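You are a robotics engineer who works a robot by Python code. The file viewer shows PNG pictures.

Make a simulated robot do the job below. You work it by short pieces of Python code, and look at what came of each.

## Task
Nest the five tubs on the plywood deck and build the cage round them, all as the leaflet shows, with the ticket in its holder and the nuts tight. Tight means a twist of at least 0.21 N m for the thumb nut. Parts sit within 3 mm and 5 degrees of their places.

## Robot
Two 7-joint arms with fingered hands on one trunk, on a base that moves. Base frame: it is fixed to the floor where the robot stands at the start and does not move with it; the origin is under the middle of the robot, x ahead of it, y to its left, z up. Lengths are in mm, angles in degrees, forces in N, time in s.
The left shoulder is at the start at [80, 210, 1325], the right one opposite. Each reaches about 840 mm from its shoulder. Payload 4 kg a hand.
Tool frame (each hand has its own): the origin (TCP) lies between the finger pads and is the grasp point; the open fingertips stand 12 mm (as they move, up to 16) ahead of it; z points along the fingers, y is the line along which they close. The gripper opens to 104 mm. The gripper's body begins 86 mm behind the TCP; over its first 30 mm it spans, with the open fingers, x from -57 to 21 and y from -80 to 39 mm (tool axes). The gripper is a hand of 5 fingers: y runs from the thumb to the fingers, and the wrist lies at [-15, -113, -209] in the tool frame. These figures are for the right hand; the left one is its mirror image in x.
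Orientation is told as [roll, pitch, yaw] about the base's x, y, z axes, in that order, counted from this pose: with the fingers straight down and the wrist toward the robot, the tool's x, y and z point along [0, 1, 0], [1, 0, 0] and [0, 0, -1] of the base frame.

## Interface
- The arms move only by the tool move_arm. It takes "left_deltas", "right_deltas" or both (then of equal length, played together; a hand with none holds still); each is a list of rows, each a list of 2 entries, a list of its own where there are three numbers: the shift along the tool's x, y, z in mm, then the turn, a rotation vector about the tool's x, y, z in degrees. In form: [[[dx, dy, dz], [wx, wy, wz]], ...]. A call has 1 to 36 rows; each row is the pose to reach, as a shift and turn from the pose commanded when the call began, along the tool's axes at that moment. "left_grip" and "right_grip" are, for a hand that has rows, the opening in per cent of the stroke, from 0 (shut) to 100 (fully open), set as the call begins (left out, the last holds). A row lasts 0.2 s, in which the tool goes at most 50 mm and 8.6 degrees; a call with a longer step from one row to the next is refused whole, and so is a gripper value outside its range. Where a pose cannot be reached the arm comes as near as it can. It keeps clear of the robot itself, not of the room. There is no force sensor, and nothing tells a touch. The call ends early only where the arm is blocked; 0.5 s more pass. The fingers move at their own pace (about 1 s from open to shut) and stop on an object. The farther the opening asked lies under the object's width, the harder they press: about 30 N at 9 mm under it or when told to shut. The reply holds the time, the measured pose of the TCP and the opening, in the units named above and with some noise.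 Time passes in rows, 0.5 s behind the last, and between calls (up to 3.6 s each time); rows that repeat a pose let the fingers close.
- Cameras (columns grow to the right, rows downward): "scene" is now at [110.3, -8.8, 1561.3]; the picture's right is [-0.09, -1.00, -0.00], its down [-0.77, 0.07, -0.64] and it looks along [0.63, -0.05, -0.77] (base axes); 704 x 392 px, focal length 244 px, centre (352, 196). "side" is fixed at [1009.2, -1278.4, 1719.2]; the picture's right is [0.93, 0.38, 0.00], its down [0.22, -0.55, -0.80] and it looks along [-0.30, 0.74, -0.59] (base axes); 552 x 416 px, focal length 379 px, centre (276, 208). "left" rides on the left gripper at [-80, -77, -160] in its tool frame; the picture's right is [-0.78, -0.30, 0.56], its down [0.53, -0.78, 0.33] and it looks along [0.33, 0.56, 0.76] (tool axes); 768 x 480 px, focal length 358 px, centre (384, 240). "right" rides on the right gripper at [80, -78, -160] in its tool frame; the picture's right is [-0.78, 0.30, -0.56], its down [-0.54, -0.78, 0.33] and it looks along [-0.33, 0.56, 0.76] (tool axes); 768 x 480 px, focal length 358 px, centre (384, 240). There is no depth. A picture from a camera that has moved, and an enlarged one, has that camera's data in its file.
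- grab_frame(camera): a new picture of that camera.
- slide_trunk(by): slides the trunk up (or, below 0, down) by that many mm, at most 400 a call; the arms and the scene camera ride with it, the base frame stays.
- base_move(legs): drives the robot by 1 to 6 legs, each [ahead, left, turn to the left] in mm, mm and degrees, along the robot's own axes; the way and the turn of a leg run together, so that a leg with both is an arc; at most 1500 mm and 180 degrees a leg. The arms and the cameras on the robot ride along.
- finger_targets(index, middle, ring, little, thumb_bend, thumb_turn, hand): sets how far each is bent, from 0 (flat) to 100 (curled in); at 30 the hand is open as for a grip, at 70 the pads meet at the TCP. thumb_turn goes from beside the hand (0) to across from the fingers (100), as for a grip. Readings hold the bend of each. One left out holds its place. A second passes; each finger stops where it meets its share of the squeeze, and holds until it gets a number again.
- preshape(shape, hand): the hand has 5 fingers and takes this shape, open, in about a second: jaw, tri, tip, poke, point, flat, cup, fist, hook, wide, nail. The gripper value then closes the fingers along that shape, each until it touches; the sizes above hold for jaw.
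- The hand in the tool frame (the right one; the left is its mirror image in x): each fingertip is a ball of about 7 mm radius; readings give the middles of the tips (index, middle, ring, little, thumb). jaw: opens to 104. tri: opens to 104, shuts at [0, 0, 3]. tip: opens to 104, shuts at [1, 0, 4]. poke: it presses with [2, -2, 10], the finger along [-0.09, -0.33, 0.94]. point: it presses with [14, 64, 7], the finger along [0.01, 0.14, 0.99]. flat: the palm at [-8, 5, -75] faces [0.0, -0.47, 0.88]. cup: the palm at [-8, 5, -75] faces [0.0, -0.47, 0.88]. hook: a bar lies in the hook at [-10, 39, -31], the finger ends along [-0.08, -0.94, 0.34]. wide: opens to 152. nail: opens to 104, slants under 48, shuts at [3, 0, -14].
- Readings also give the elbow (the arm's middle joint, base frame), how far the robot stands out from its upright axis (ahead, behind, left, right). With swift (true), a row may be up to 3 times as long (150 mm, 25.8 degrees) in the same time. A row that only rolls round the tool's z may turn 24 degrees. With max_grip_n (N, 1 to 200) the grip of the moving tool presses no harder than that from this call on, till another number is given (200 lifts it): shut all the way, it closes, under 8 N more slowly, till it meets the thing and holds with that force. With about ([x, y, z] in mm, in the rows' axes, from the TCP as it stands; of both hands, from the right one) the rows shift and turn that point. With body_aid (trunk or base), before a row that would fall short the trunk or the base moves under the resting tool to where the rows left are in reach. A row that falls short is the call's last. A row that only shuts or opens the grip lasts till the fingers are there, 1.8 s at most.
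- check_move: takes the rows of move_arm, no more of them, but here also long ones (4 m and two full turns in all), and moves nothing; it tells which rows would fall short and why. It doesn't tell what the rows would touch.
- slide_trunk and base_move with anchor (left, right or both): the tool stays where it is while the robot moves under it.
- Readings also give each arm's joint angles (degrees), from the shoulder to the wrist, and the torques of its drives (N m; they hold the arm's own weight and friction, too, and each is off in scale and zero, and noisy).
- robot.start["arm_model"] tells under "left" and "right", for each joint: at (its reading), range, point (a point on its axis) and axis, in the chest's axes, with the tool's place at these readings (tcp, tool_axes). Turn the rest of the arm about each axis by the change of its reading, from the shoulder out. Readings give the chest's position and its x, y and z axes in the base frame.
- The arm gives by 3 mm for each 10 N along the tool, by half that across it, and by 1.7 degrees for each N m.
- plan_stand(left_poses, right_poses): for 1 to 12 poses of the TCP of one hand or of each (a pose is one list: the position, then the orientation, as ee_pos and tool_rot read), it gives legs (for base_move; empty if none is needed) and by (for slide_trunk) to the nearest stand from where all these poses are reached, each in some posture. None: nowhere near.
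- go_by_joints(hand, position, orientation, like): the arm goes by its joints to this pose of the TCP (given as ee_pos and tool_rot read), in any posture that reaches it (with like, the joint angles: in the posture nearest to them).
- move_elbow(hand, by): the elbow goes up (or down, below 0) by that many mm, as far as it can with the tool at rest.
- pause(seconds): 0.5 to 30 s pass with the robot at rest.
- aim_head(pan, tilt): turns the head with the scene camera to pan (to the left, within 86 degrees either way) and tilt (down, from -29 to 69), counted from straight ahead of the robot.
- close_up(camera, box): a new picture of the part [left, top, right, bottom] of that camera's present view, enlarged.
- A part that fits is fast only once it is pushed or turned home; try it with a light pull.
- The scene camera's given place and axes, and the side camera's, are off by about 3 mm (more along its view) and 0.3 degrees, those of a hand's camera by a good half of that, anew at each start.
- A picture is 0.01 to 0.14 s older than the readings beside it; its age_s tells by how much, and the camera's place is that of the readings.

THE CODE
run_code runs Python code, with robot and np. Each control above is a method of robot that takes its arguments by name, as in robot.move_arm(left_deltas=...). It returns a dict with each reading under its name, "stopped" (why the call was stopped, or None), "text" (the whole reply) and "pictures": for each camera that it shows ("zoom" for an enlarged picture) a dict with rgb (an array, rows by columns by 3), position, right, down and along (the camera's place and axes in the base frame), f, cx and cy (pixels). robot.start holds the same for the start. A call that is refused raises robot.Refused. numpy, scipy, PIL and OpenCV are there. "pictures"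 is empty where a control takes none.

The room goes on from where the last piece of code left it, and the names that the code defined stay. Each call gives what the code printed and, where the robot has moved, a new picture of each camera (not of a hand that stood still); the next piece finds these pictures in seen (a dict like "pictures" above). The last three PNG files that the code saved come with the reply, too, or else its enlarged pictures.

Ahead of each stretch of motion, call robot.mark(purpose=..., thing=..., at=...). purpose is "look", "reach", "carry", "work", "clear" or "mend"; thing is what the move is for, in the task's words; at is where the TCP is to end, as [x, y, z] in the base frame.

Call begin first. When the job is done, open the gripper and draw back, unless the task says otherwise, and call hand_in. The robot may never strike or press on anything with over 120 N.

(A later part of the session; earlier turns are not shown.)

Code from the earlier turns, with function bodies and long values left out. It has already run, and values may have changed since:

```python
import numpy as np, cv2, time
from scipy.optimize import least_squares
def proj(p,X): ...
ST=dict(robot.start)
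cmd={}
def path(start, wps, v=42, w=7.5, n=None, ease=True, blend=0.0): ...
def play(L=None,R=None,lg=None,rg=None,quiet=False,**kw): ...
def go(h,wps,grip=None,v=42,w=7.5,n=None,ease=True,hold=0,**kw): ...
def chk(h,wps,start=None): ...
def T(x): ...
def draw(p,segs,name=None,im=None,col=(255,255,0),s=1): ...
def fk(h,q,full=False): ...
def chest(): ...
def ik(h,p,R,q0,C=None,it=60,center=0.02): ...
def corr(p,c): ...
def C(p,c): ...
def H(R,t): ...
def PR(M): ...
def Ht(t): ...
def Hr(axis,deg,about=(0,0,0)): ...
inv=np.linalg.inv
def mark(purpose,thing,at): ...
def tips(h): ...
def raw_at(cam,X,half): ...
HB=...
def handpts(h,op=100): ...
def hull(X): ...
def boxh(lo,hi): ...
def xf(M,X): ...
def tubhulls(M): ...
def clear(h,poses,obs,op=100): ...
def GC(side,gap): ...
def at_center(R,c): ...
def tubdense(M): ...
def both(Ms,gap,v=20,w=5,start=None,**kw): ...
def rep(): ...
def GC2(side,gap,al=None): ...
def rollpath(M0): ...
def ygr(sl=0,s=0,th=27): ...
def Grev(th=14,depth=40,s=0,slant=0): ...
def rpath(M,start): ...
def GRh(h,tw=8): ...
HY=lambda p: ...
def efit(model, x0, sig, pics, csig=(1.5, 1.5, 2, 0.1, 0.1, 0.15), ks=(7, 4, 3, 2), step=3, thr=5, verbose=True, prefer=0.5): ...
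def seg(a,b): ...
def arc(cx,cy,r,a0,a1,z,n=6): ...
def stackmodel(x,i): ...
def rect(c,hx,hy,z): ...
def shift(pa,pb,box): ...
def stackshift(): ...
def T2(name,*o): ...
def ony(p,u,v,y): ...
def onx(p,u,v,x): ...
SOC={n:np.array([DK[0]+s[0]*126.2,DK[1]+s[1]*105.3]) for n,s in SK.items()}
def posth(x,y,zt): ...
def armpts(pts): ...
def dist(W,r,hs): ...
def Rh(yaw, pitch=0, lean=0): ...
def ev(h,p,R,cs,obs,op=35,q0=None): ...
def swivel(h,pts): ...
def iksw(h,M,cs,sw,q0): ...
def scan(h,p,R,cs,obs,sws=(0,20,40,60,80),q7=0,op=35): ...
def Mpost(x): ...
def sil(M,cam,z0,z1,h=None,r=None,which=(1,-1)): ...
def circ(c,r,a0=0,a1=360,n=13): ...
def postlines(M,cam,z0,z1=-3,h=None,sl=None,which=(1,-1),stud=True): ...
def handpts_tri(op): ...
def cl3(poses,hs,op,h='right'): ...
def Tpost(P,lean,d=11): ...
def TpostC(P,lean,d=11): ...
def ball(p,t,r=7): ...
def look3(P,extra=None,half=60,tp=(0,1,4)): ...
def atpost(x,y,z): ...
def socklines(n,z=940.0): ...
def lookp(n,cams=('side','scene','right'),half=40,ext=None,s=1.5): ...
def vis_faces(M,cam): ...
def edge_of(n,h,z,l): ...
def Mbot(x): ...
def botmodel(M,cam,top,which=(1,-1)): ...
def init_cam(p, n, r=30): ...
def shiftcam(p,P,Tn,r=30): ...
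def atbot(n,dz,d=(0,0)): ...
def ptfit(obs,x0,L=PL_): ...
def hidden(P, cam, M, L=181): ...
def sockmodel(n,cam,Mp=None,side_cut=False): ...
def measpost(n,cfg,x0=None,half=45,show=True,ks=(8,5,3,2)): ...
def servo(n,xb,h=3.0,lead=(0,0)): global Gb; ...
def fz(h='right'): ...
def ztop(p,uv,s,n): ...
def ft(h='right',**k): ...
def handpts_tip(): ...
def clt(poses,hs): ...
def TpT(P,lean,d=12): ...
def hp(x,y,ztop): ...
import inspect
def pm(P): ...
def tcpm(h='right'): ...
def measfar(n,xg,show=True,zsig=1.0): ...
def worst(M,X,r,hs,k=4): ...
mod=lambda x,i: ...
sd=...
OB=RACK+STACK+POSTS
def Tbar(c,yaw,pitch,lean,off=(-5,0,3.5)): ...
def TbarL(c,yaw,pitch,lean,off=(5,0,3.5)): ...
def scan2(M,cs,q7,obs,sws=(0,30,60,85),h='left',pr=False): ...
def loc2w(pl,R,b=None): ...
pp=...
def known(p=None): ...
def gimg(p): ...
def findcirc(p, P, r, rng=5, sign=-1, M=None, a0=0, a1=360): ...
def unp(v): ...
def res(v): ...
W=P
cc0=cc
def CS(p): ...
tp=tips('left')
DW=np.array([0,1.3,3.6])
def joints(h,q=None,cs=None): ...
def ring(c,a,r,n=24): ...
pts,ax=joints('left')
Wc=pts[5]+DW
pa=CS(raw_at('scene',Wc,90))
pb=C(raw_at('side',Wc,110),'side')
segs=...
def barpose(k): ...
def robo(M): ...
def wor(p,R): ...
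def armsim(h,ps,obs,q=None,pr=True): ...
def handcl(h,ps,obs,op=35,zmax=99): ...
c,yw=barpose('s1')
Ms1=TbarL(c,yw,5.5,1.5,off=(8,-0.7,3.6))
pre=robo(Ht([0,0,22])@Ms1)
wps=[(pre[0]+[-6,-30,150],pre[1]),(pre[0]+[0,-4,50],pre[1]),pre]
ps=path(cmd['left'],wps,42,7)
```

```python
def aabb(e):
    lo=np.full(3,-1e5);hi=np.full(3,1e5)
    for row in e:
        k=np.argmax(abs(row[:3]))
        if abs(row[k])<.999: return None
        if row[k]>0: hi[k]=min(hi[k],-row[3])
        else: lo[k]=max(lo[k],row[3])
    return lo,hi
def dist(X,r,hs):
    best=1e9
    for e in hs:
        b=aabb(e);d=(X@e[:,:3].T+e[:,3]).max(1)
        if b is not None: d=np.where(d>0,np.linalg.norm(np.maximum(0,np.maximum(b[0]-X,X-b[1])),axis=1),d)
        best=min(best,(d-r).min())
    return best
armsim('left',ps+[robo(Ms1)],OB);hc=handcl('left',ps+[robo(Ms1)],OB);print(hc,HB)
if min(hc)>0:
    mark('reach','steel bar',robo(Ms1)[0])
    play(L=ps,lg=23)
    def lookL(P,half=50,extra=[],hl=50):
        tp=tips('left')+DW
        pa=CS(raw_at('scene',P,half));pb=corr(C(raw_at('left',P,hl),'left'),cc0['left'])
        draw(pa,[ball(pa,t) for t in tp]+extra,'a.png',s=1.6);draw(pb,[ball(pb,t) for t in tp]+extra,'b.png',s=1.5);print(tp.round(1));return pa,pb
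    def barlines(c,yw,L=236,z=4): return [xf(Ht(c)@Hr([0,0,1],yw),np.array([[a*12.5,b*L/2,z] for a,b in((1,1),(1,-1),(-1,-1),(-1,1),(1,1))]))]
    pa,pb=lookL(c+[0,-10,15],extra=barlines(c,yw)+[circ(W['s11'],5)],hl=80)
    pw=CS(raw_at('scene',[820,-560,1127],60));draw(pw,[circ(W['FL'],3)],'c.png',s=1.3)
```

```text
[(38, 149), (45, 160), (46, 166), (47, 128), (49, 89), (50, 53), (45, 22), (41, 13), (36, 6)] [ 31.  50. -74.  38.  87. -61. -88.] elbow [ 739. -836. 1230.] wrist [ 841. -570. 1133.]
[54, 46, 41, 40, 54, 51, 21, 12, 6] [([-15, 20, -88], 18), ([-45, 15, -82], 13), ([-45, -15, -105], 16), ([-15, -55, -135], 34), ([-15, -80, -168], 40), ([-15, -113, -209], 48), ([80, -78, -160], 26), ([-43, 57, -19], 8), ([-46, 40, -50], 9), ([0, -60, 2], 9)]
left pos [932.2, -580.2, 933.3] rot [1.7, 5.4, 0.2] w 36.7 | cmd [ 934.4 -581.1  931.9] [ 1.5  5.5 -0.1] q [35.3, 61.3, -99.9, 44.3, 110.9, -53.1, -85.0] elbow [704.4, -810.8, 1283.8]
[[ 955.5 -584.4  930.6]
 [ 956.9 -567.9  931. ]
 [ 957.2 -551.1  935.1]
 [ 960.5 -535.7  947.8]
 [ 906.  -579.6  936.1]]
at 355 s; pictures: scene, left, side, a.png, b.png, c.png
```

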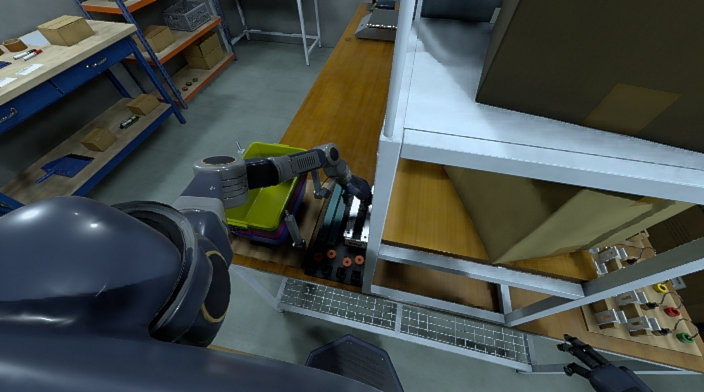

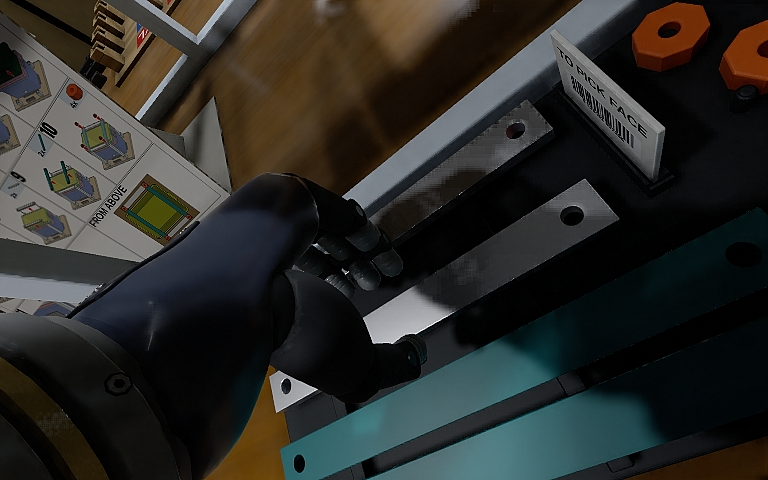

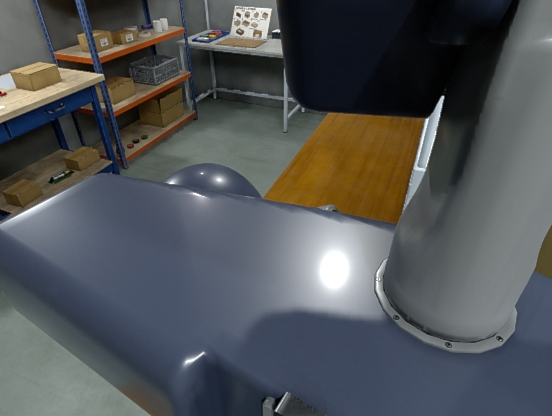

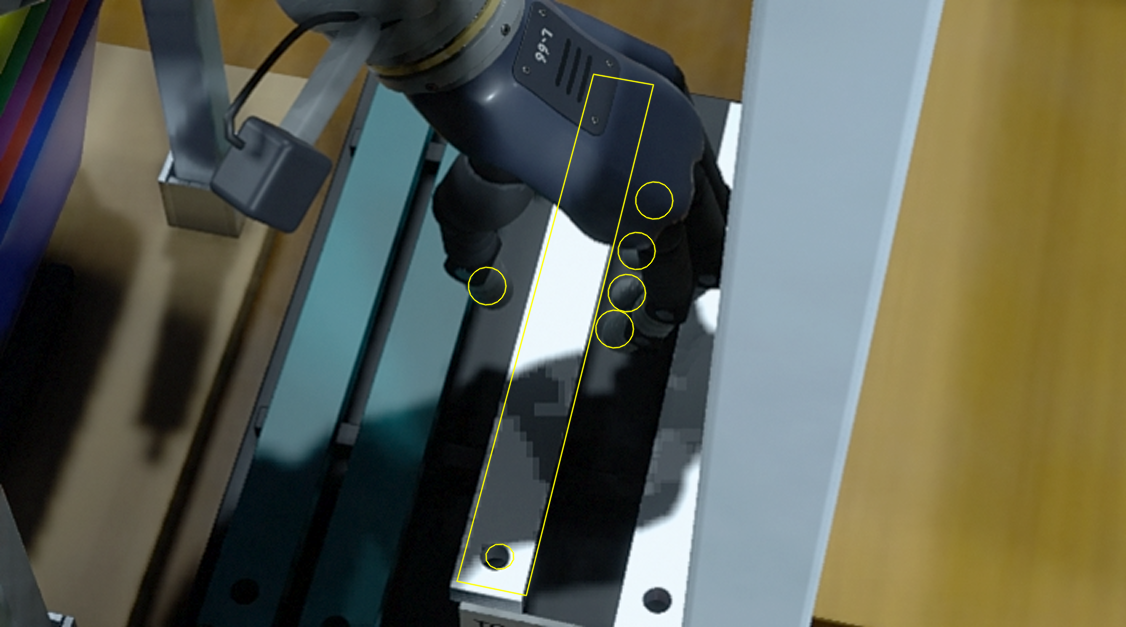

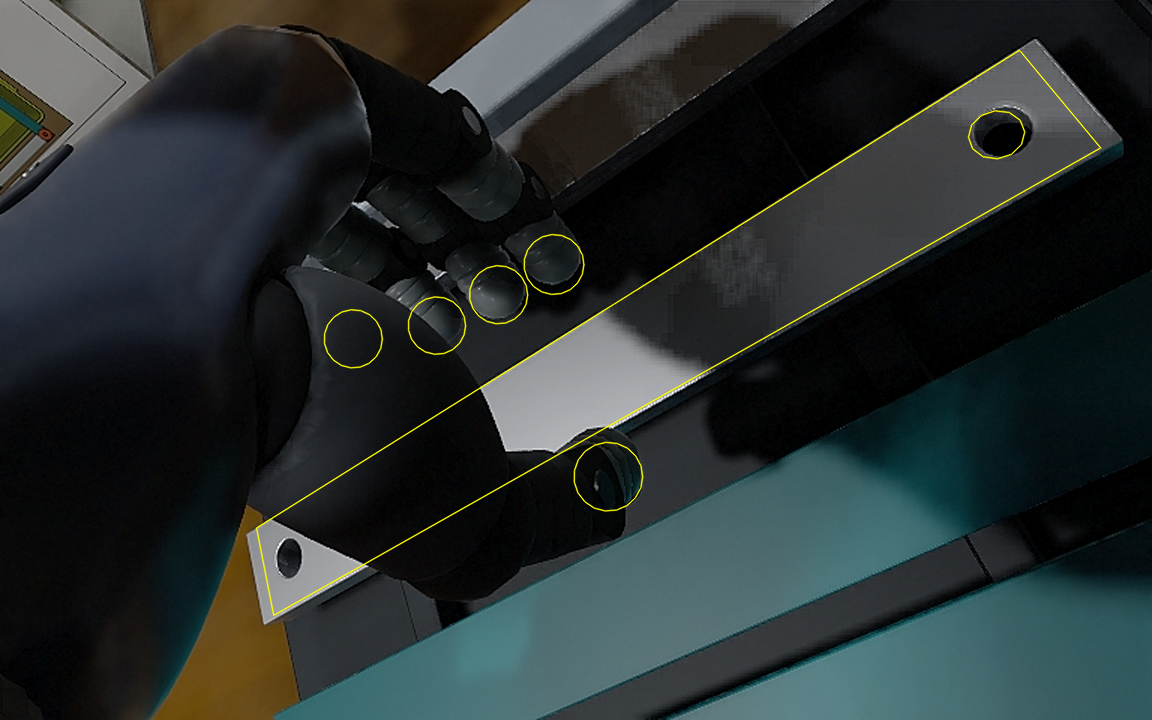

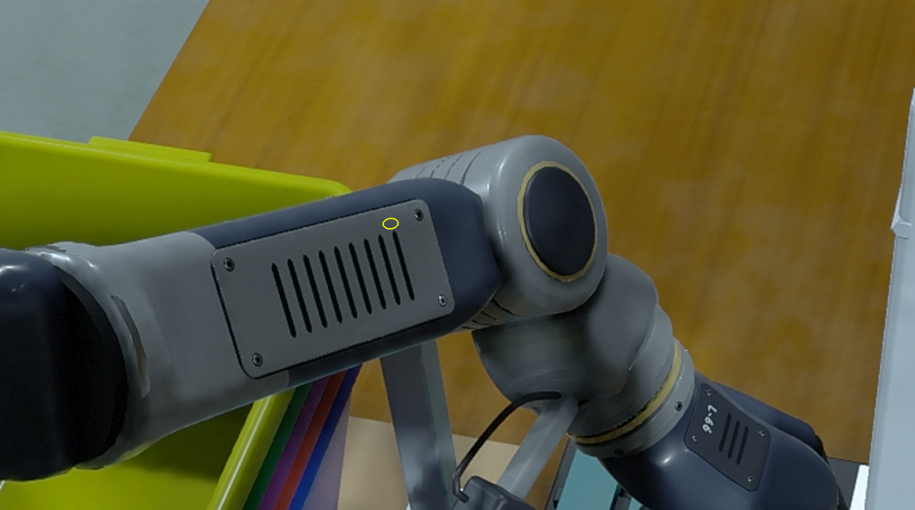

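```python
def regcam(p0,obs,sig=(3,3,4,.25,.25,.25),c0=None,pr=True):
    # obs: (picture, world point, pixel); all pictures from one camera pose
    c0=np.zeros(6) if c0 is None else c0
    def res(v): return np.r_[np.concatenate([(proj(corr(p,v),X)-uv)*((X-p['position'])@p['along'])/p['f']/.2 for p,X,uv in obs]),(v-c0)/sig]
    f=least_squares(res,c0)
    if pr: print('rms %.2f'%(np.sqrt(np.mean(f.fun[:-6]**2))*.2),f.x.round(2).tolist())
    return f.x
def regauto(cam,keys,c0,Wd=None,half=30,rng=4):
    Wd=Wd or W;obs=[]
    for k in keys:
        p=C(raw_at(cam,Wd[k],half),cam);uv,s=findcirc(corr(p,c0),Wd[k],3.3 if k in SOC else 4.3 if k[0]=='n' else 5,rng=rng,sign=1 if k in SOC else -1);obs.append((p,Wd[k],uv))
    return regcam(None,obs,c0=c0)
cl=regauto('left',['s10','s11','s21','t10','t21'],cc0['left'])
csn=regauto('scene',['s11','s21','t11','t21','n1','n2','FR'],cc0['scene'])
tp=tips('left')+DW
pa=corr(C(raw_at('scene',tp[[0,4]].mean(0),40),'scene'),csn);pb=corr(C(raw_at('left',tp[[0,4]].mean(0),40),'left'),cl)
def bright(p,g=2.0): q=dict(p);q['rgb']=(255*(p['rgb']/255.)**(1/g)).astype('uint8');q.pop('_g',None);return q
draw(bright(pa,1.5),[ball(pa,t) for t in tp],'a.png',s=2);draw(bright(pb,1.5),[ball(pb,t) for t in tp],'b.png',s=1.5)
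print(pb['position']-pb['position']*0, tp.round(1))
```

```text
rms 0.18 [-2.7, 1.25, -1.24, 0.3, -0.23, -0.05]
rms 0.09 [4.29, -1.13, -2.99, -0.09, 0.11, 0.05]
[ 869.6 -663.8 1100.5] [[ 955.5 -584.4  930.6]
 [ 956.9 -567.9  931. ]
 [ 957.2 -551.1  935.1]
 [ 960.5 -535.7  947.8]
 [ 906.  -579.6  936.1]]
at 355 s; pictures: a.png, b.png
```

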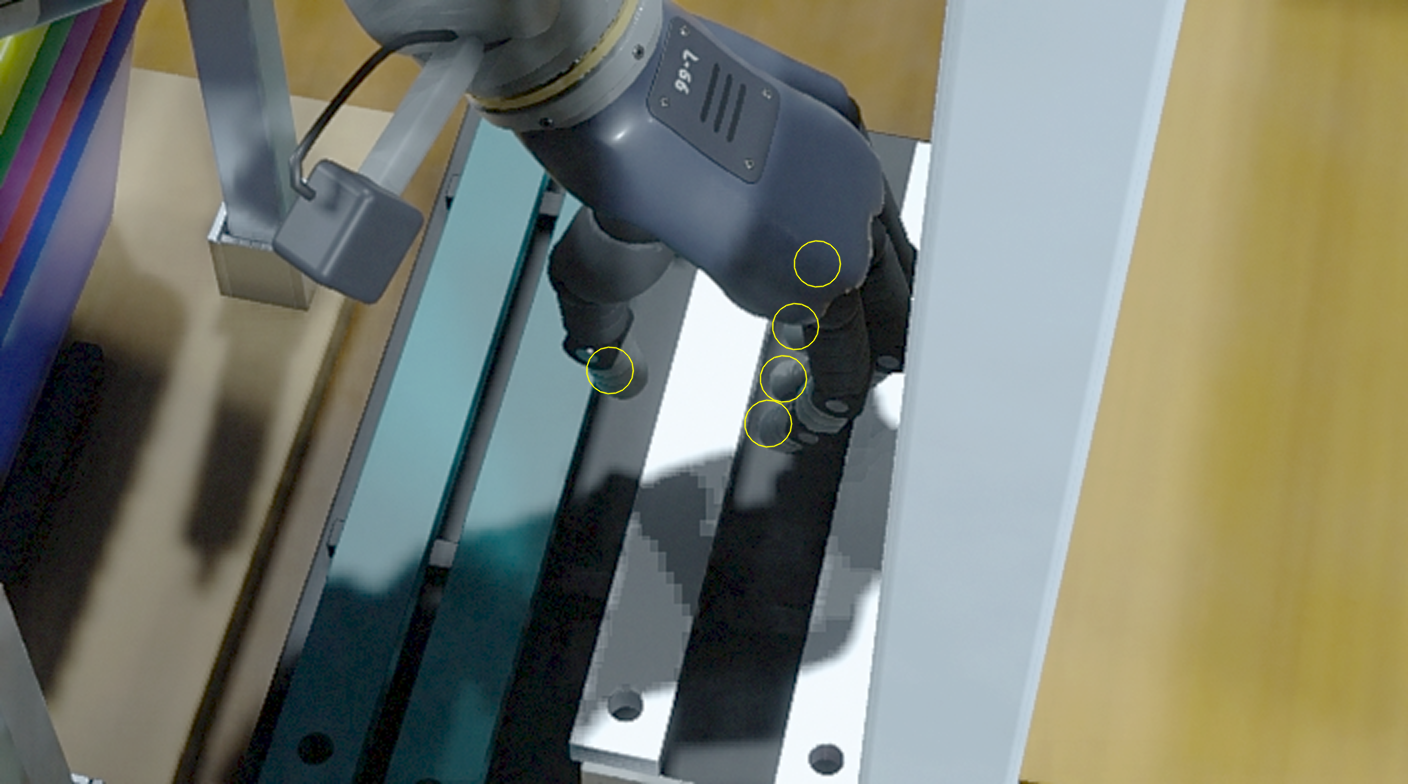

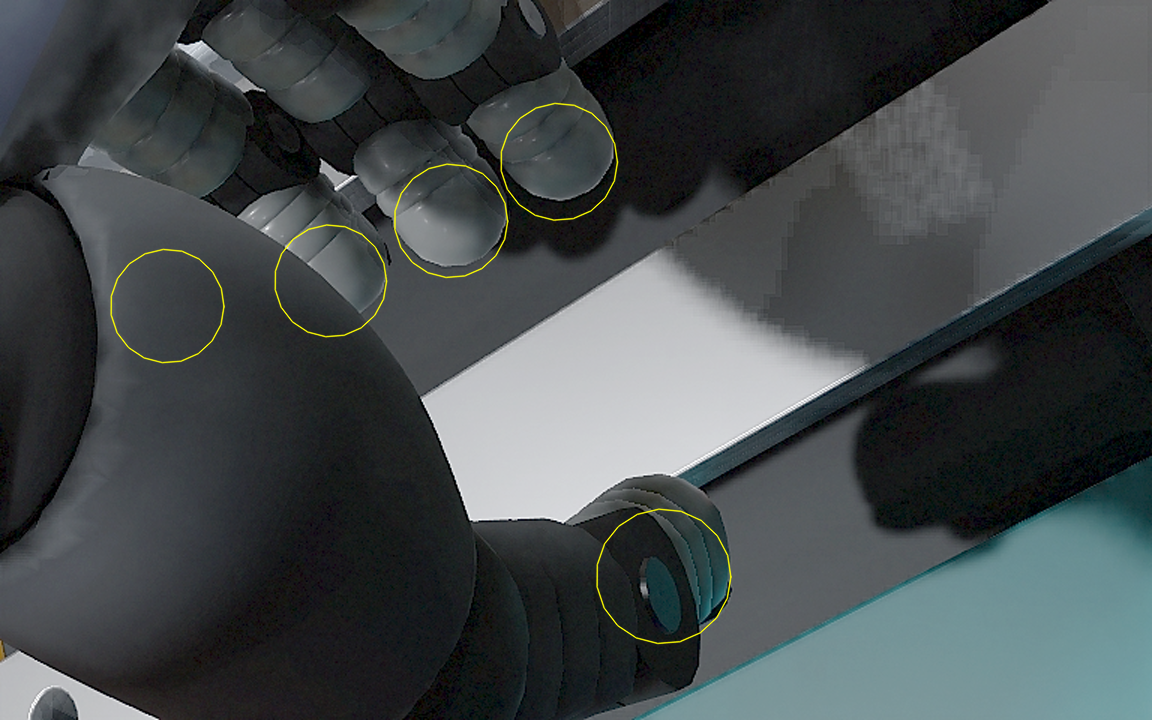

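```python
tg=robo(Ht([-0.3,0,-0.3])@Ms1)
go('left',[tg],v=12,n=2)
print(fz('left'))
play(L=[cmd['left']],lg=0,max_grip_n=30)
print(fz('left'),ST['left_fingertips'],ST['left_bend'])
cc0['scene']=csn
pa,pb=lookL(c+[0,-10,0],extra=barlines(c,yw,242)+[circ(W['s11'],5),circ(W['s10'],5)],hl=80)
```

```text
left pos [932.8, -580.9, 911.2] rot [1.7, 5.3, 0.1] w 36.2 | cmd [ 934.1 -581.1  909.6] [ 1.5  5.5 -0.1] q [32.7, 58.6, -97.9, 38.8, 111.2, -52.9, -88.9] elbow [720.3, -814.5, 1270.8]
 tq [-1.11, 13.53, 2.92, 2.25, 0.54, 0.2, -0.05] defl [-1.3, 0.2, 1.6]
left pos [933.0, -580.8, 911.3] rot [1.7, 5.4, 0.2] w 21.3 | cmd [ 934.1 -581.1  909.6] [ 1.5  5.5 -0.1] q [32.7, 58.6, -98.0, 38.9, 111.2, -52.9, -88.9] elbow [720.3, -814.5, 1270.8]
 tq [-0.57, 14.15, 2.79, 2.41, 0.53, 0.16, -0.03] defl [-1.1, 0.3, 1.7] [[-6.0, 15.3, 4.0], [11.2, 16.0, 4.6], [28.3, 15.6, -0.6], [42.8, 13.4, -12.0], [-0.6, -19.9, 3.4]] [64.0, 64.0, 64.0, 67.0, 60.0, 100.0]
[[ 947.9 -585.3  909.3]
 [ 948.5 -568.1  909.1]
 [ 948.6 -551.2  914.9]
 [ 947.4 -537.   926.8]
 [ 912.9 -580.1  913.4]]
at 357 s; pictures: scene, left, side, a.png, b.png
```

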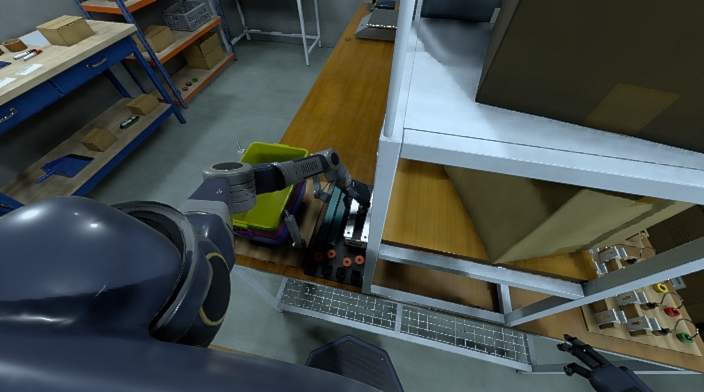

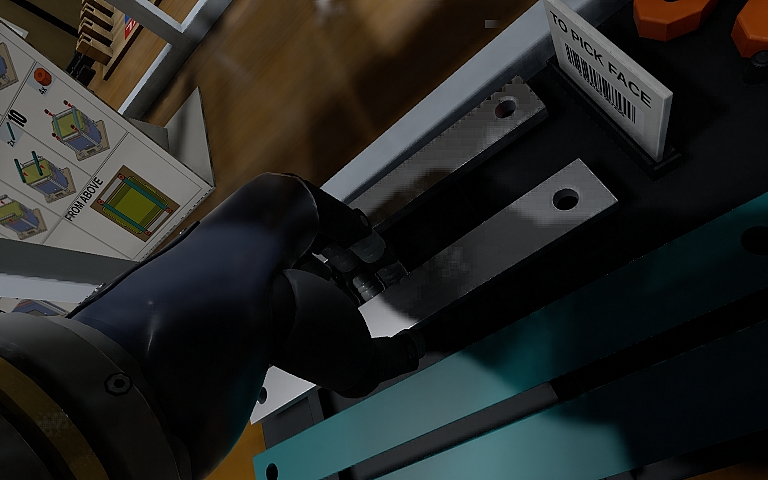

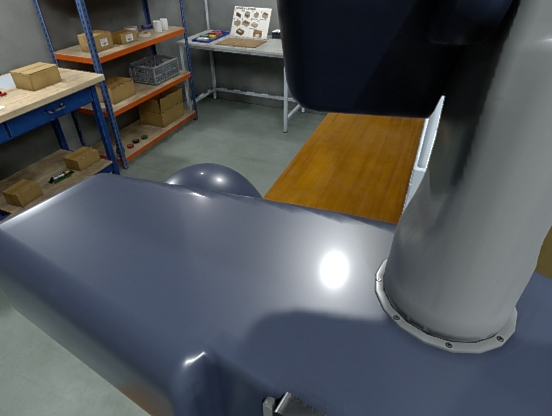

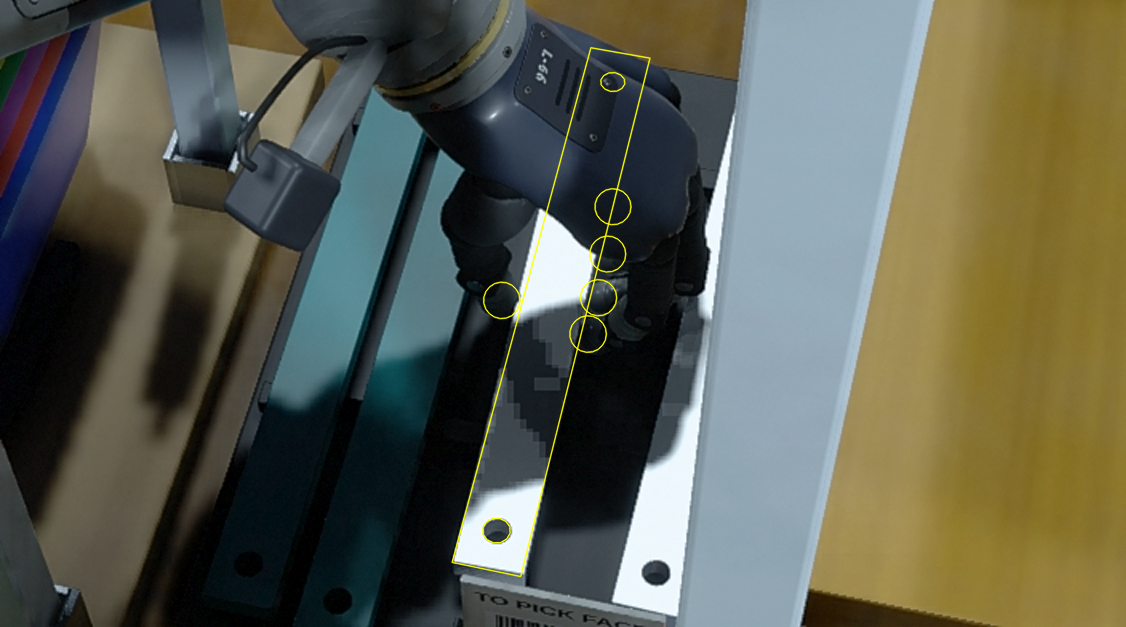

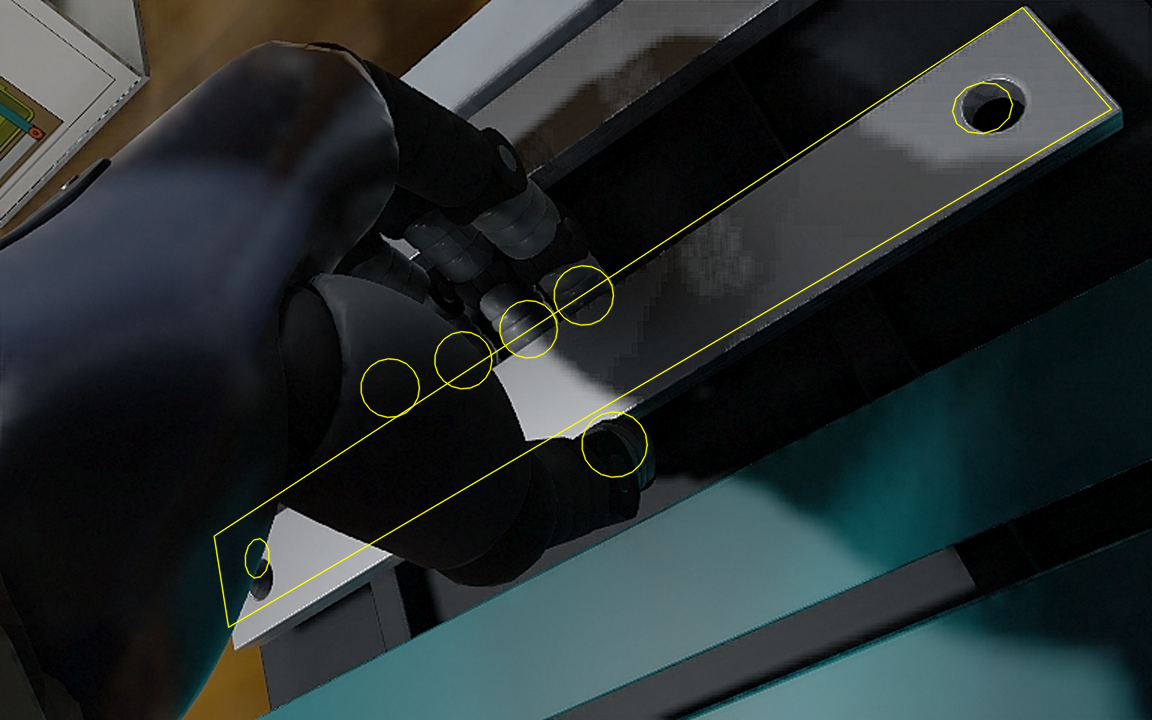

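```python
mark('carry','steel bar',[536.3,-660,1101])
p,R=cmd['left']
play(L=[(p+[0,0,6],R),(p+[0,0,22],R),(p+[-1,-2,50],R),(p+[-3,-6,85],R),(p+[-5,-10,105],R)])
print(fz('left'),ST['left_fingertips'])
cb=c+[-5,-10,105]
pa,pb=lookL(cb,half=110,extra=barlines(cb,yw,242),hl=130)
```

```text
left pos [925.6, -592.1, 1016.4] rot [1.7, 5.4, 0.3] w 15.6 | cmd [ 929.1 -591.1 1014.6] [ 1.5  5.5 -0.1] q [43.6, 70.5, -101.4, 61.9, 108.8, -56.0, -72.7] elbow [663.3, -814.9, 1329.1]
 tq [-0.36, 13.95, 3.93, 2.53, 0.46, 0.36, 0.02] defl [-3.5, -1.0, 1.8] [[-3.5, 15.8, 3.9], [11.1, 14.1, 3.2], [29.1, 11.0, 0.0], [43.5, 11.8, -12.0], [-1.0, -18.6, 2.9]]
[[ 941.  -594.1 1014.5]
 [ 939.3 -579.5 1015.8]
 [ 936.5 -561.7 1019.8]
 [ 938.4 -547.6 1032.1]
 [ 906.8 -591.8 1018.8]]
at 358 s; pictures: scene, left, side, a.png, b.png
```

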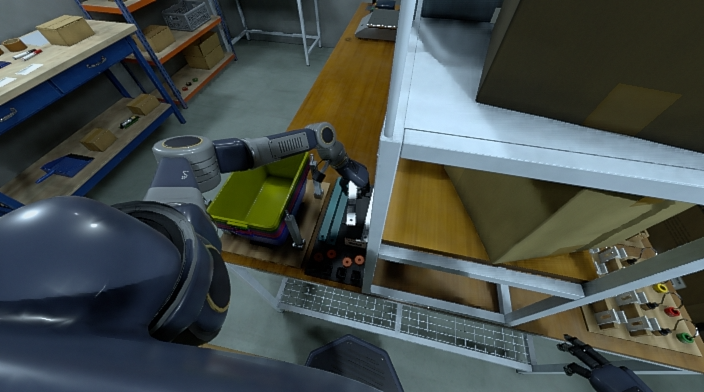

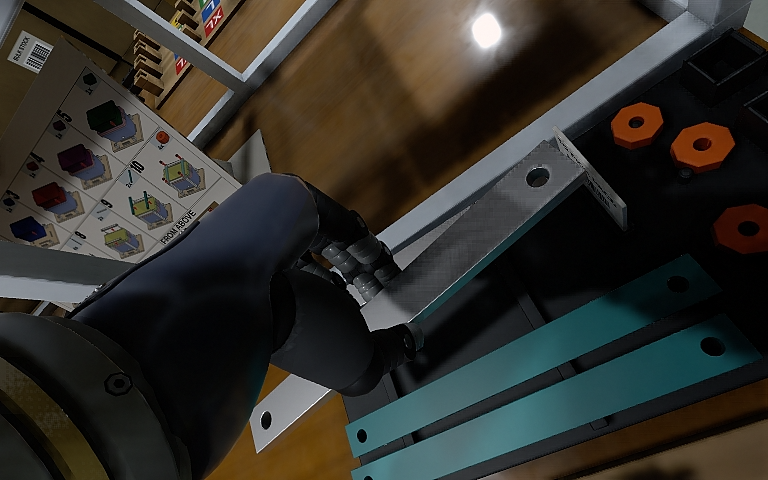

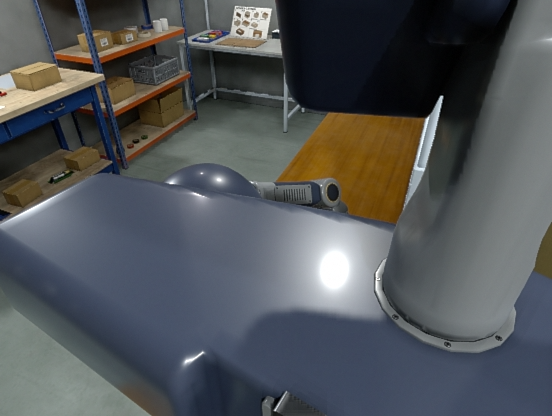

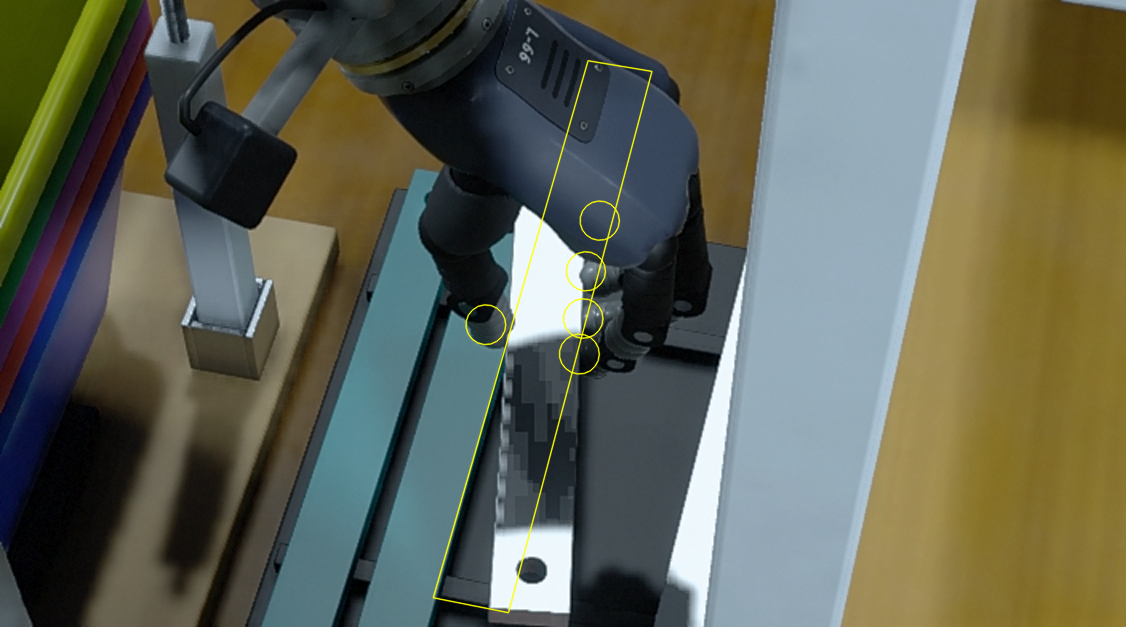

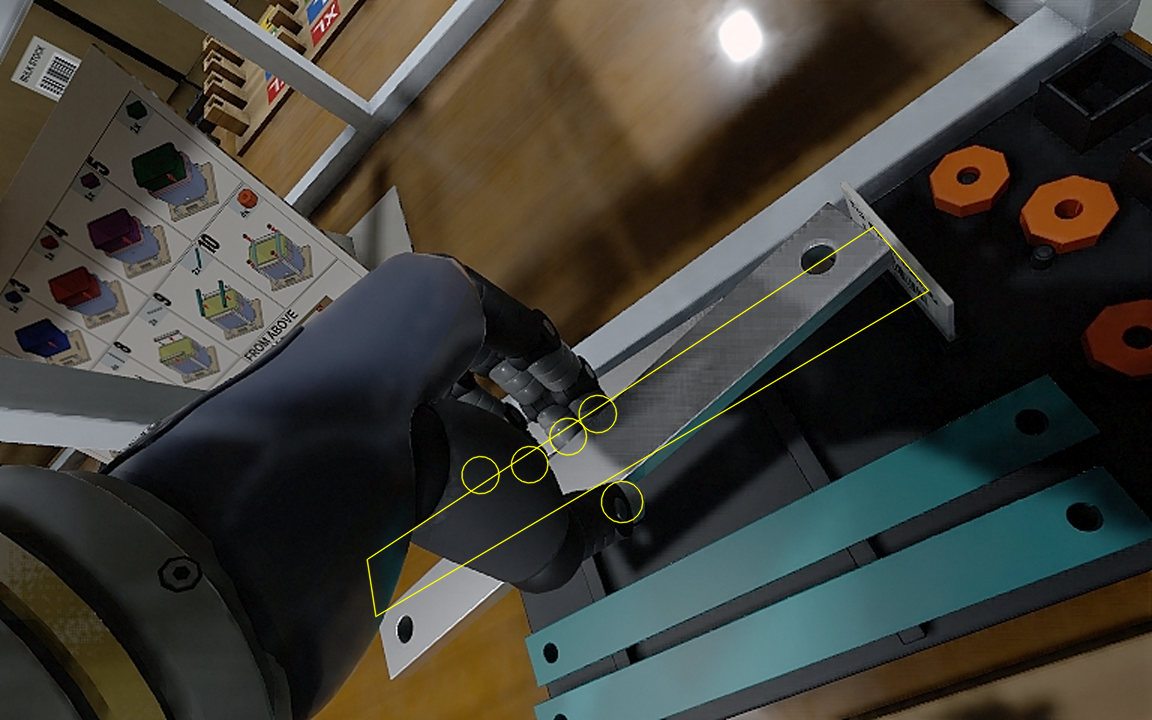

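```python
BL={'s':(242.5,210.5),'t':(284.4,252.4)}
def barmodel(M,kind,cam,spans=((-1,-.42),(.55,1)),holes=(0,1)):
    L,Hs=BL[kind];o=[]
    c=xf(inv(M),np.array(cam['position']))
    for a,b in spans:
        y0,y1=a*L/2,b*L/2;y0=max(y0,-L/2+1.5);y1=min(y1,L/2-1.5)
        for s in(1,-1):
            if c[0]*s>12.5+3: o.append(np.array([[s*12.4,y0,-3.9],[s*12.4,y1,-3.9]]));o.append(np.array([[s*12.3,y0,3.8],[s*12.3,y1,3.8]]))
            else: o.append(np.array([[s*12.4,y0,3.9],[s*12.4,y1,3.9]]))
        for e,s in((a,-1),(b,1)):
            if abs(e)==1: o.append(np.array([[-11,s*(L/2-.1),3.9],[11,s*(L/2-.1),3.9]]))
    for j in holes: o.append(circ([0,(1 if j==0 else -1)*Hs/2,4],5,0,360,14))
    return [xf(M,S) for S in o]
def holefit(kind,obs,x0,sig=(20,20,20,15,6,20)):
    # obs: (picture, local point, pixel)
    def res(v): 
        M=Mbot(v);return np.r_[np.concatenate([(proj(p,xf(M,np.array(X,float)))-uv)*np.linalg.norm(M[:3,3]-p['position'])/p['f']/.5 for p,X,uv in obs]),(v-x0)/sig]
    f=least_squares(res,x0);print(f.fun.round(1));return f.x
cl=regauto('left',['t10','t11','t20','t21','n1','n2','n3'],cc0['left'])
pb=corr(C(raw_at('left',cb,130),'left'),cl)
A=np.array
obs=[(pa,[0,-105.25,4],A([531,570])/1.6),(pa,[-12.5,-121,4],A([490,609])/1.6),(pa,[12.5,-121,4],A([570,612])/1.6),
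(pb,[0,-105.25,4],A([818,259])/1.5),(pb,[0,105.25,4],A([404,629])/1.5),(pb,[-12.5,121,4],A([391,678])/1.5),(pb,[12.5,121,4],A([380,624])/1.5),(pb,[12.5,-121,4],A([829,203])/1.5)]
x=holefit('s',obs,np.r_[cb,0,0,10]);print(x.round(1))
pics=[pa,pb];cfgb=[dict(spans=((-1,-.2),),holes=(1,)),dict(spans=((-1,-.2),(.65,1)),holes=(0,1))]
mod=lambda x,i: barmodel(Mbot(x),'s',pics[i],**cfgb[i])
x,pp,sd=efit(mod,x,[1,1,1,1,3,1],pics,csig=[(.3,.3,.3,.02,.02,.02)]*2,ks=(4,3,2));print(x.round(2),sd.round(2))
for i,n in enumerate('ab'): draw(pp[i],mod(x,i),n+'.png',s=1.5)
xs1=x.copy()
print('tips in bar frame',xf(inv(Mbot(x)),xf(wor(*cmd['left']),np.array(ST['left_fingertips']))).round(1))
```

```text
rms 0.38 [-3.32, -1.45, -2.0, 0.1, -0.25, 0.2]
[ 0.4 -0.5  0.4 -0.3 -1.6  1.7 -1.4  1.2  1.9  0.4 -0.1  1.9 -1.5 -2.3  0.1 -1.4 -0.1  0.  -0.1 -0.   0.6 -0. ]
[ 925.7 -581.1 1013.7   -0.1    3.9    9.8]
Traceback (most recent call last):
  File "code205", line 27, in <module>
    x,pp,sd=efit(mod,x,[1,1,1,1,3,1],pics,csig=[(.3,.3,.3,.02,.02,.02)]*2,ks=(4,3,2));print(x.round(2),sd.round(2))
            ~~~~^^^^^^^^^^^^^^^^^^^^^^^^^^^^^^^^^^^^^^^^^^^^^^^^^^^^^^^^^^^^^^^^^^^^^
  File "code114", line 27, in efit
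    f=least_squares(res,v,max_nfev=25);v=f.x
  File "code114", line 24, in res
    e,nr,ok=E[i];o.append(((proj(p,pts(x,i)[0][ok])-e)*nr).sum(1)/.7)
                                   ~~~~~~~~~~~^^^^
IndexError: boolean index did not match indexed array along axis 0; size of axis is 100 but size of corresponding boolean axis is 113
at 358 s; pictures: 1004_zoom.png, 1006_zoom.png, 1008_zoom.png
```

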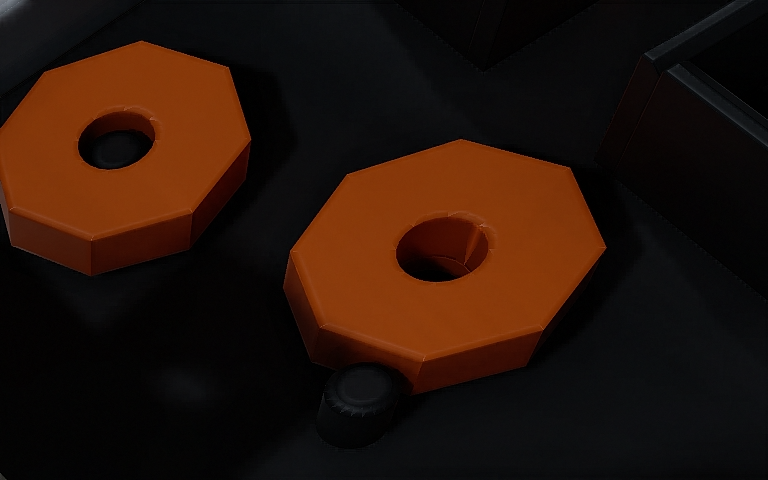

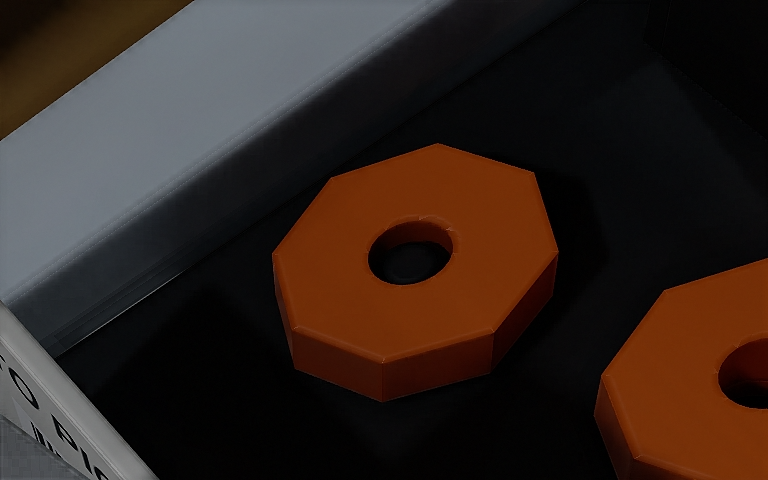

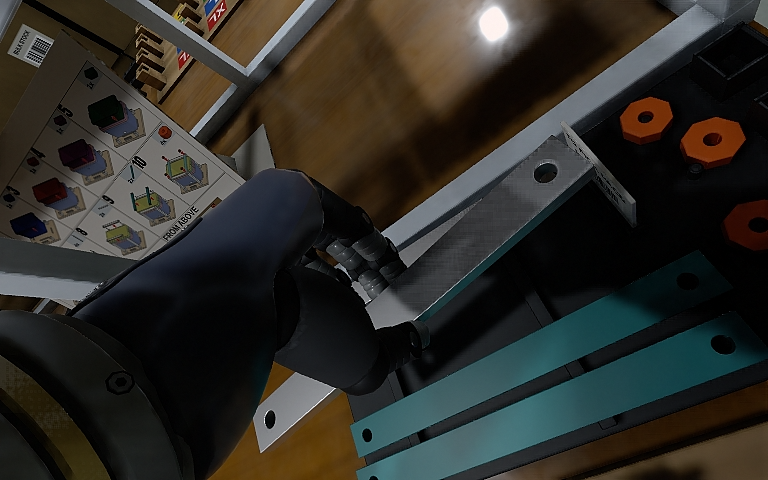

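```python
def barlocal(M,kind,cam,spans=((-1,-.42),(.55,1)),holes=(0,1)):
    return [xf(inv(M),S) for S in barmodel(M,kind,cam,spans,holes)]
def fitbar(kind,x0,pics,cfgs,sig=(1,1,1,1,3,1),cs_=(.3,.3,.3,.02,.02,.02),ks=(4,3,2),names='abc',s=1.5,extra=None):
    loc=[barlocal(Mbot(x0),kind,p,**c) for p,c in zip(pics,cfgs)]
    mod=lambda x,i:[xf(Mbot(x),S) for S in loc[i]]+(extra[i] if extra else [])
    x,pp,sd=efit(mod,x0,sig,pics,csig=[cs_]*len(pics) if np.ndim(cs_)==1 else cs_,ks=ks);print(x.round(2).tolist(),sd.round(2).tolist())
    for i,n in enumerate(names[:len(pics)]): draw(pp[i],mod(x,i),n+'.png',s=s)
    return x,pp
x,pp=fitbar('s',x,[pa,pb],cfgb)
xs1=x.copy()
print('tips in bar frame',xf(inv(Mbot(x)),xf(wor(*cmd['left']),np.array(ST['left_fingertips']))).round(1))
```

```text
n [60, 114] of [113, 172] med px 0.32 cam [[-0.08, 0.05, 0.0, -0.0, -0.0, 0.0], [-0.06, -0.0, 0.12, -0.0, -0.0, -0.0]]
[925.5, -581.45, 1014.73, -0.26, 0.15, 9.63] [0.27, 0.3, 0.4, 0.2, 0.81, 0.11]
tips in bar frame [[ 16.7 -14.8  -2. ]
 [ 17.6  -0.2  -0.7]
 [ 17.9  17.9   3.3]
 [ 22.2  31.4  15.6]
 [-16.6  -6.6   2.3]]
at 358 s; pictures: a.png, b.png
```

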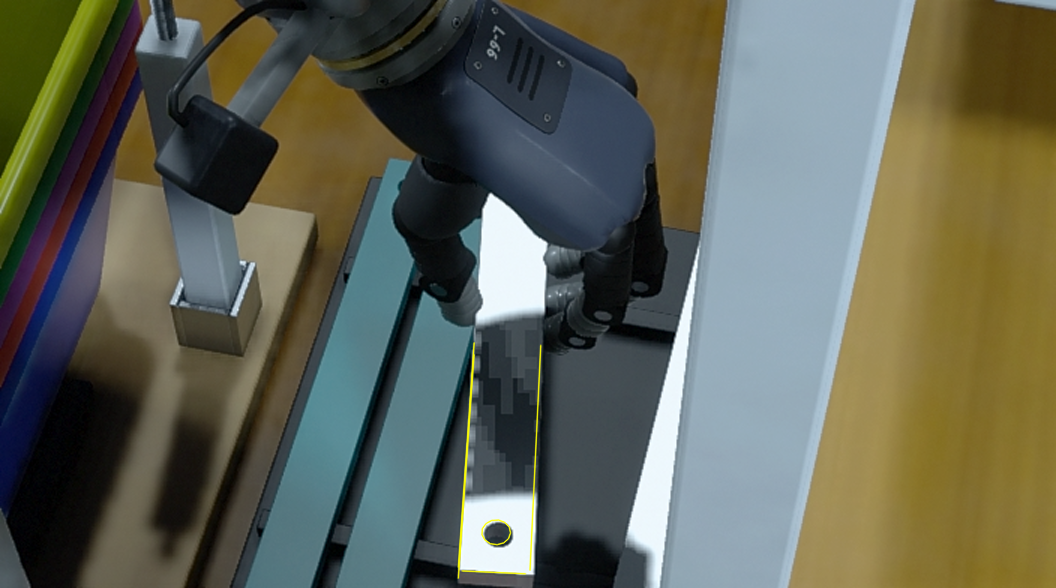

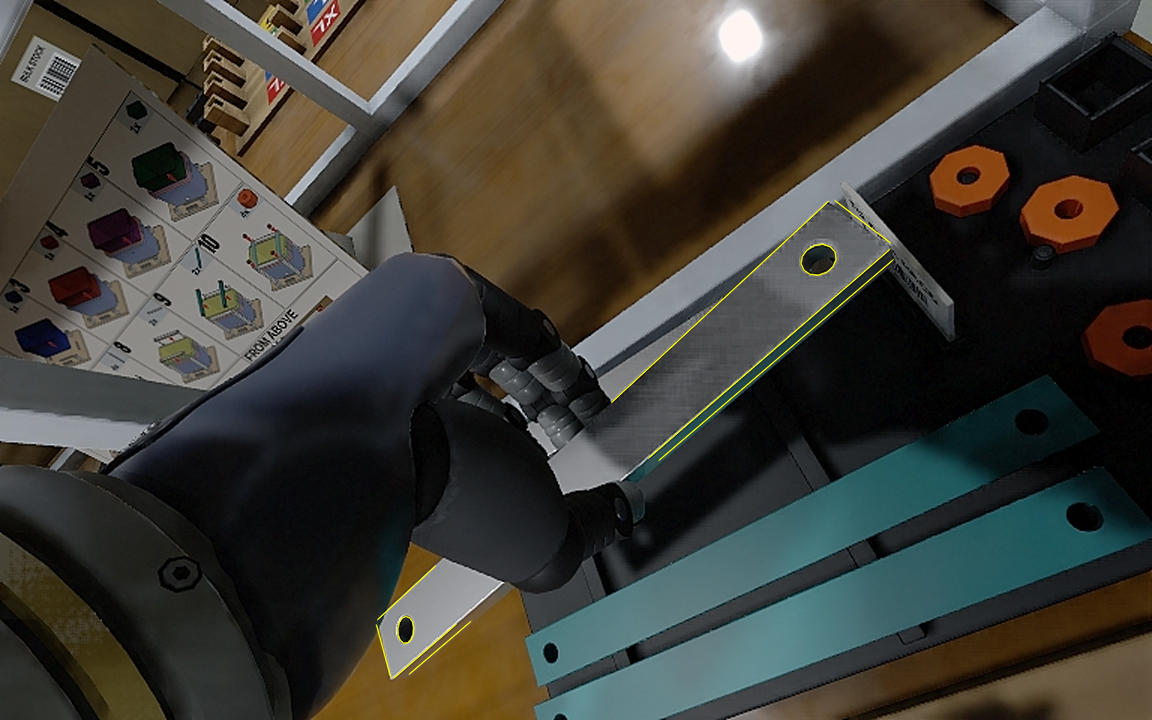

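```python
GB=inv(Mbot(xs1))@wor(*cmd['left'])
def seat(a,b):
    d=W[a]-W[b];return (W[a]+W[b])/2,np.degrees(np.arctan2(-d[0],d[1]))
def atbar(c,yw,gap,d=(0,0),rx=0): return robo(Mbot(np.r_[c[0]+d[0],c[1]+d[1],c[2]+4+gap,rx,0,yw])@GB)
cN,ywN=seat('NL','NR');print(cN,ywN)
tg=atbar(cN,ywN,6)
p,R=cmd['left']
wps=[(p+[-8,-20,100],R),(p+[-45,-45,150],R),(np.array([640,-655,1168.]),tg[1]),(tg[0]+[14,0,24],tg[1]),tg]
ps=path(cmd['left'],wps,38,6)
def barcl(ps,kind,obs):
    L=BL[kind][0];X=np.array([[a*8,y,0] for a in(-1,1) for y in np.linspace(-L/2+4,L/2-4,25)])
    return [round(float(dist(xf(wor(p,R)@inv(GB),X),4.5,obs))) for p,R in ps]
print(len(ps));armsim('left',ps+[atbar(cN,ywN,-28)],OB);print(handcl('left',ps+[atbar(cN,ywN,g) for g in(-22,-28,-36)],OB,20));print(barcl(ps,'s',OB))
chk('left',ps+[atbar(cN,ywN,-30)]);
```

```text
[ 536.3 -651.1 1126.9] -0.19962913024537612
15
[(52, 96), (49, 132), (45, 168), (40, 179), (36, 192), (33, 197), (29, 204), (26, 213), (23, 213), (20, 215), (17, 216), (14, 218), (12, 218), (11, 212), (11, 202), (13, 175)] [  68.   77.  -82.   29.  102. -102. -129.] elbow [ 578. -906. 1355.] wrist [ 448. -636. 1326.]
[52, 44, 46, 63, 86, 84, 68, 64, 63, 63, 64, 62, 59, 46, 33, 5, 0, -6]
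[102, 98, 82, 81, 66, 41, 34, 35, 55, 68, 68, 67, 40, 18, 6]
every row is in reach
left fingertips at the last pose, as now bent (base frame): [[551.0, -668.0, 1096.0], [552.0, -654.0, 1098.0], [552.0, -637.0, 1102.0], [557.0, -623.0, 1114.0], [517.0, -660.0, 1100.0]]
at 358 s; pictures: scene, side
```

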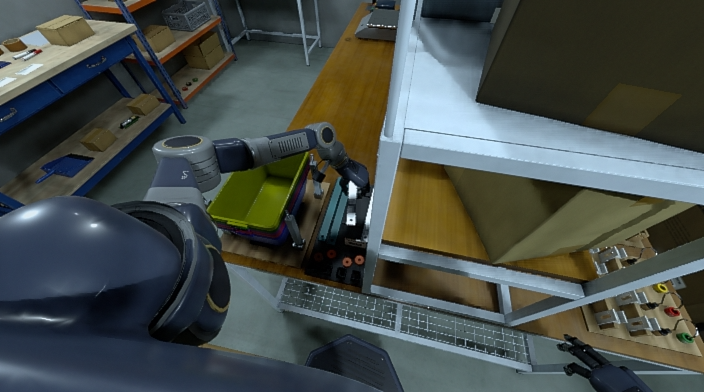

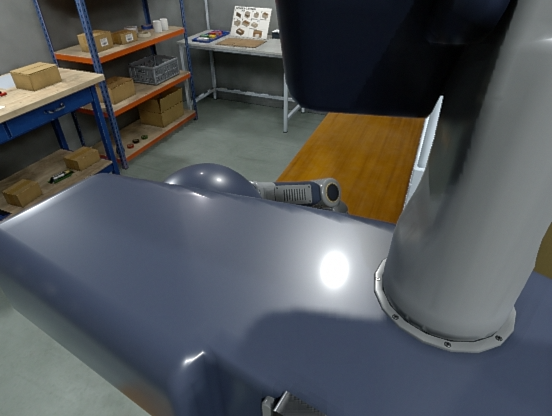

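```python
play(L=ps)
print(fz('left'),ST['left_fingertips'])
xg=np.r_[cN[:2],cN[2]+10,0,0,ywN]
def postloc(n,cam,z0=-40,z1=-3,zs=22,top=True,which=(1,-1)):
    M=Ht([*W[n][:2],1090.5]);o=sil(M,cam,z0,z1,which=which)+sil(M,cam,4,zs,4,4)
    return o
pa=CS(raw_at('scene',cN,130));pb=corr(C(raw_at('left',cN,140),'left'),cc0['left'])
for p_,n in((pa,'a'),(pb,'b')): draw(p_,barmodel(Mbot(xg),'s',p_)+postloc('NL',p_)+postloc('NR',p_),n+'.png',s=1.8)
```

```text
left pos [537.1, -662.4, 1137.2] rot [1.7, 5.1, -9.7] w 15.5 | cmd [ 538.4 -661.3 1136.8] [ 1.8  5.4 -9.9] q [70.0, 83.8, -93.8, 31.6, 115.9, -101.3, -127.9] elbow [570.7, -910.7, 1395.6]
 tq [-0.33, 17.41, 2.34, 0.63, 0.58, -0.61, -0.05] defl [-1.3, -1.1, 0.4] [[-5.9, 16.0, 3.4], [12.1, 15.0, 3.9], [28.3, 14.0, -0.8], [43.5, 11.8, -12.0], [3.5, -18.8, 2.2]]
at 363 s; pictures: scene, left, side, a.png, b.png
```

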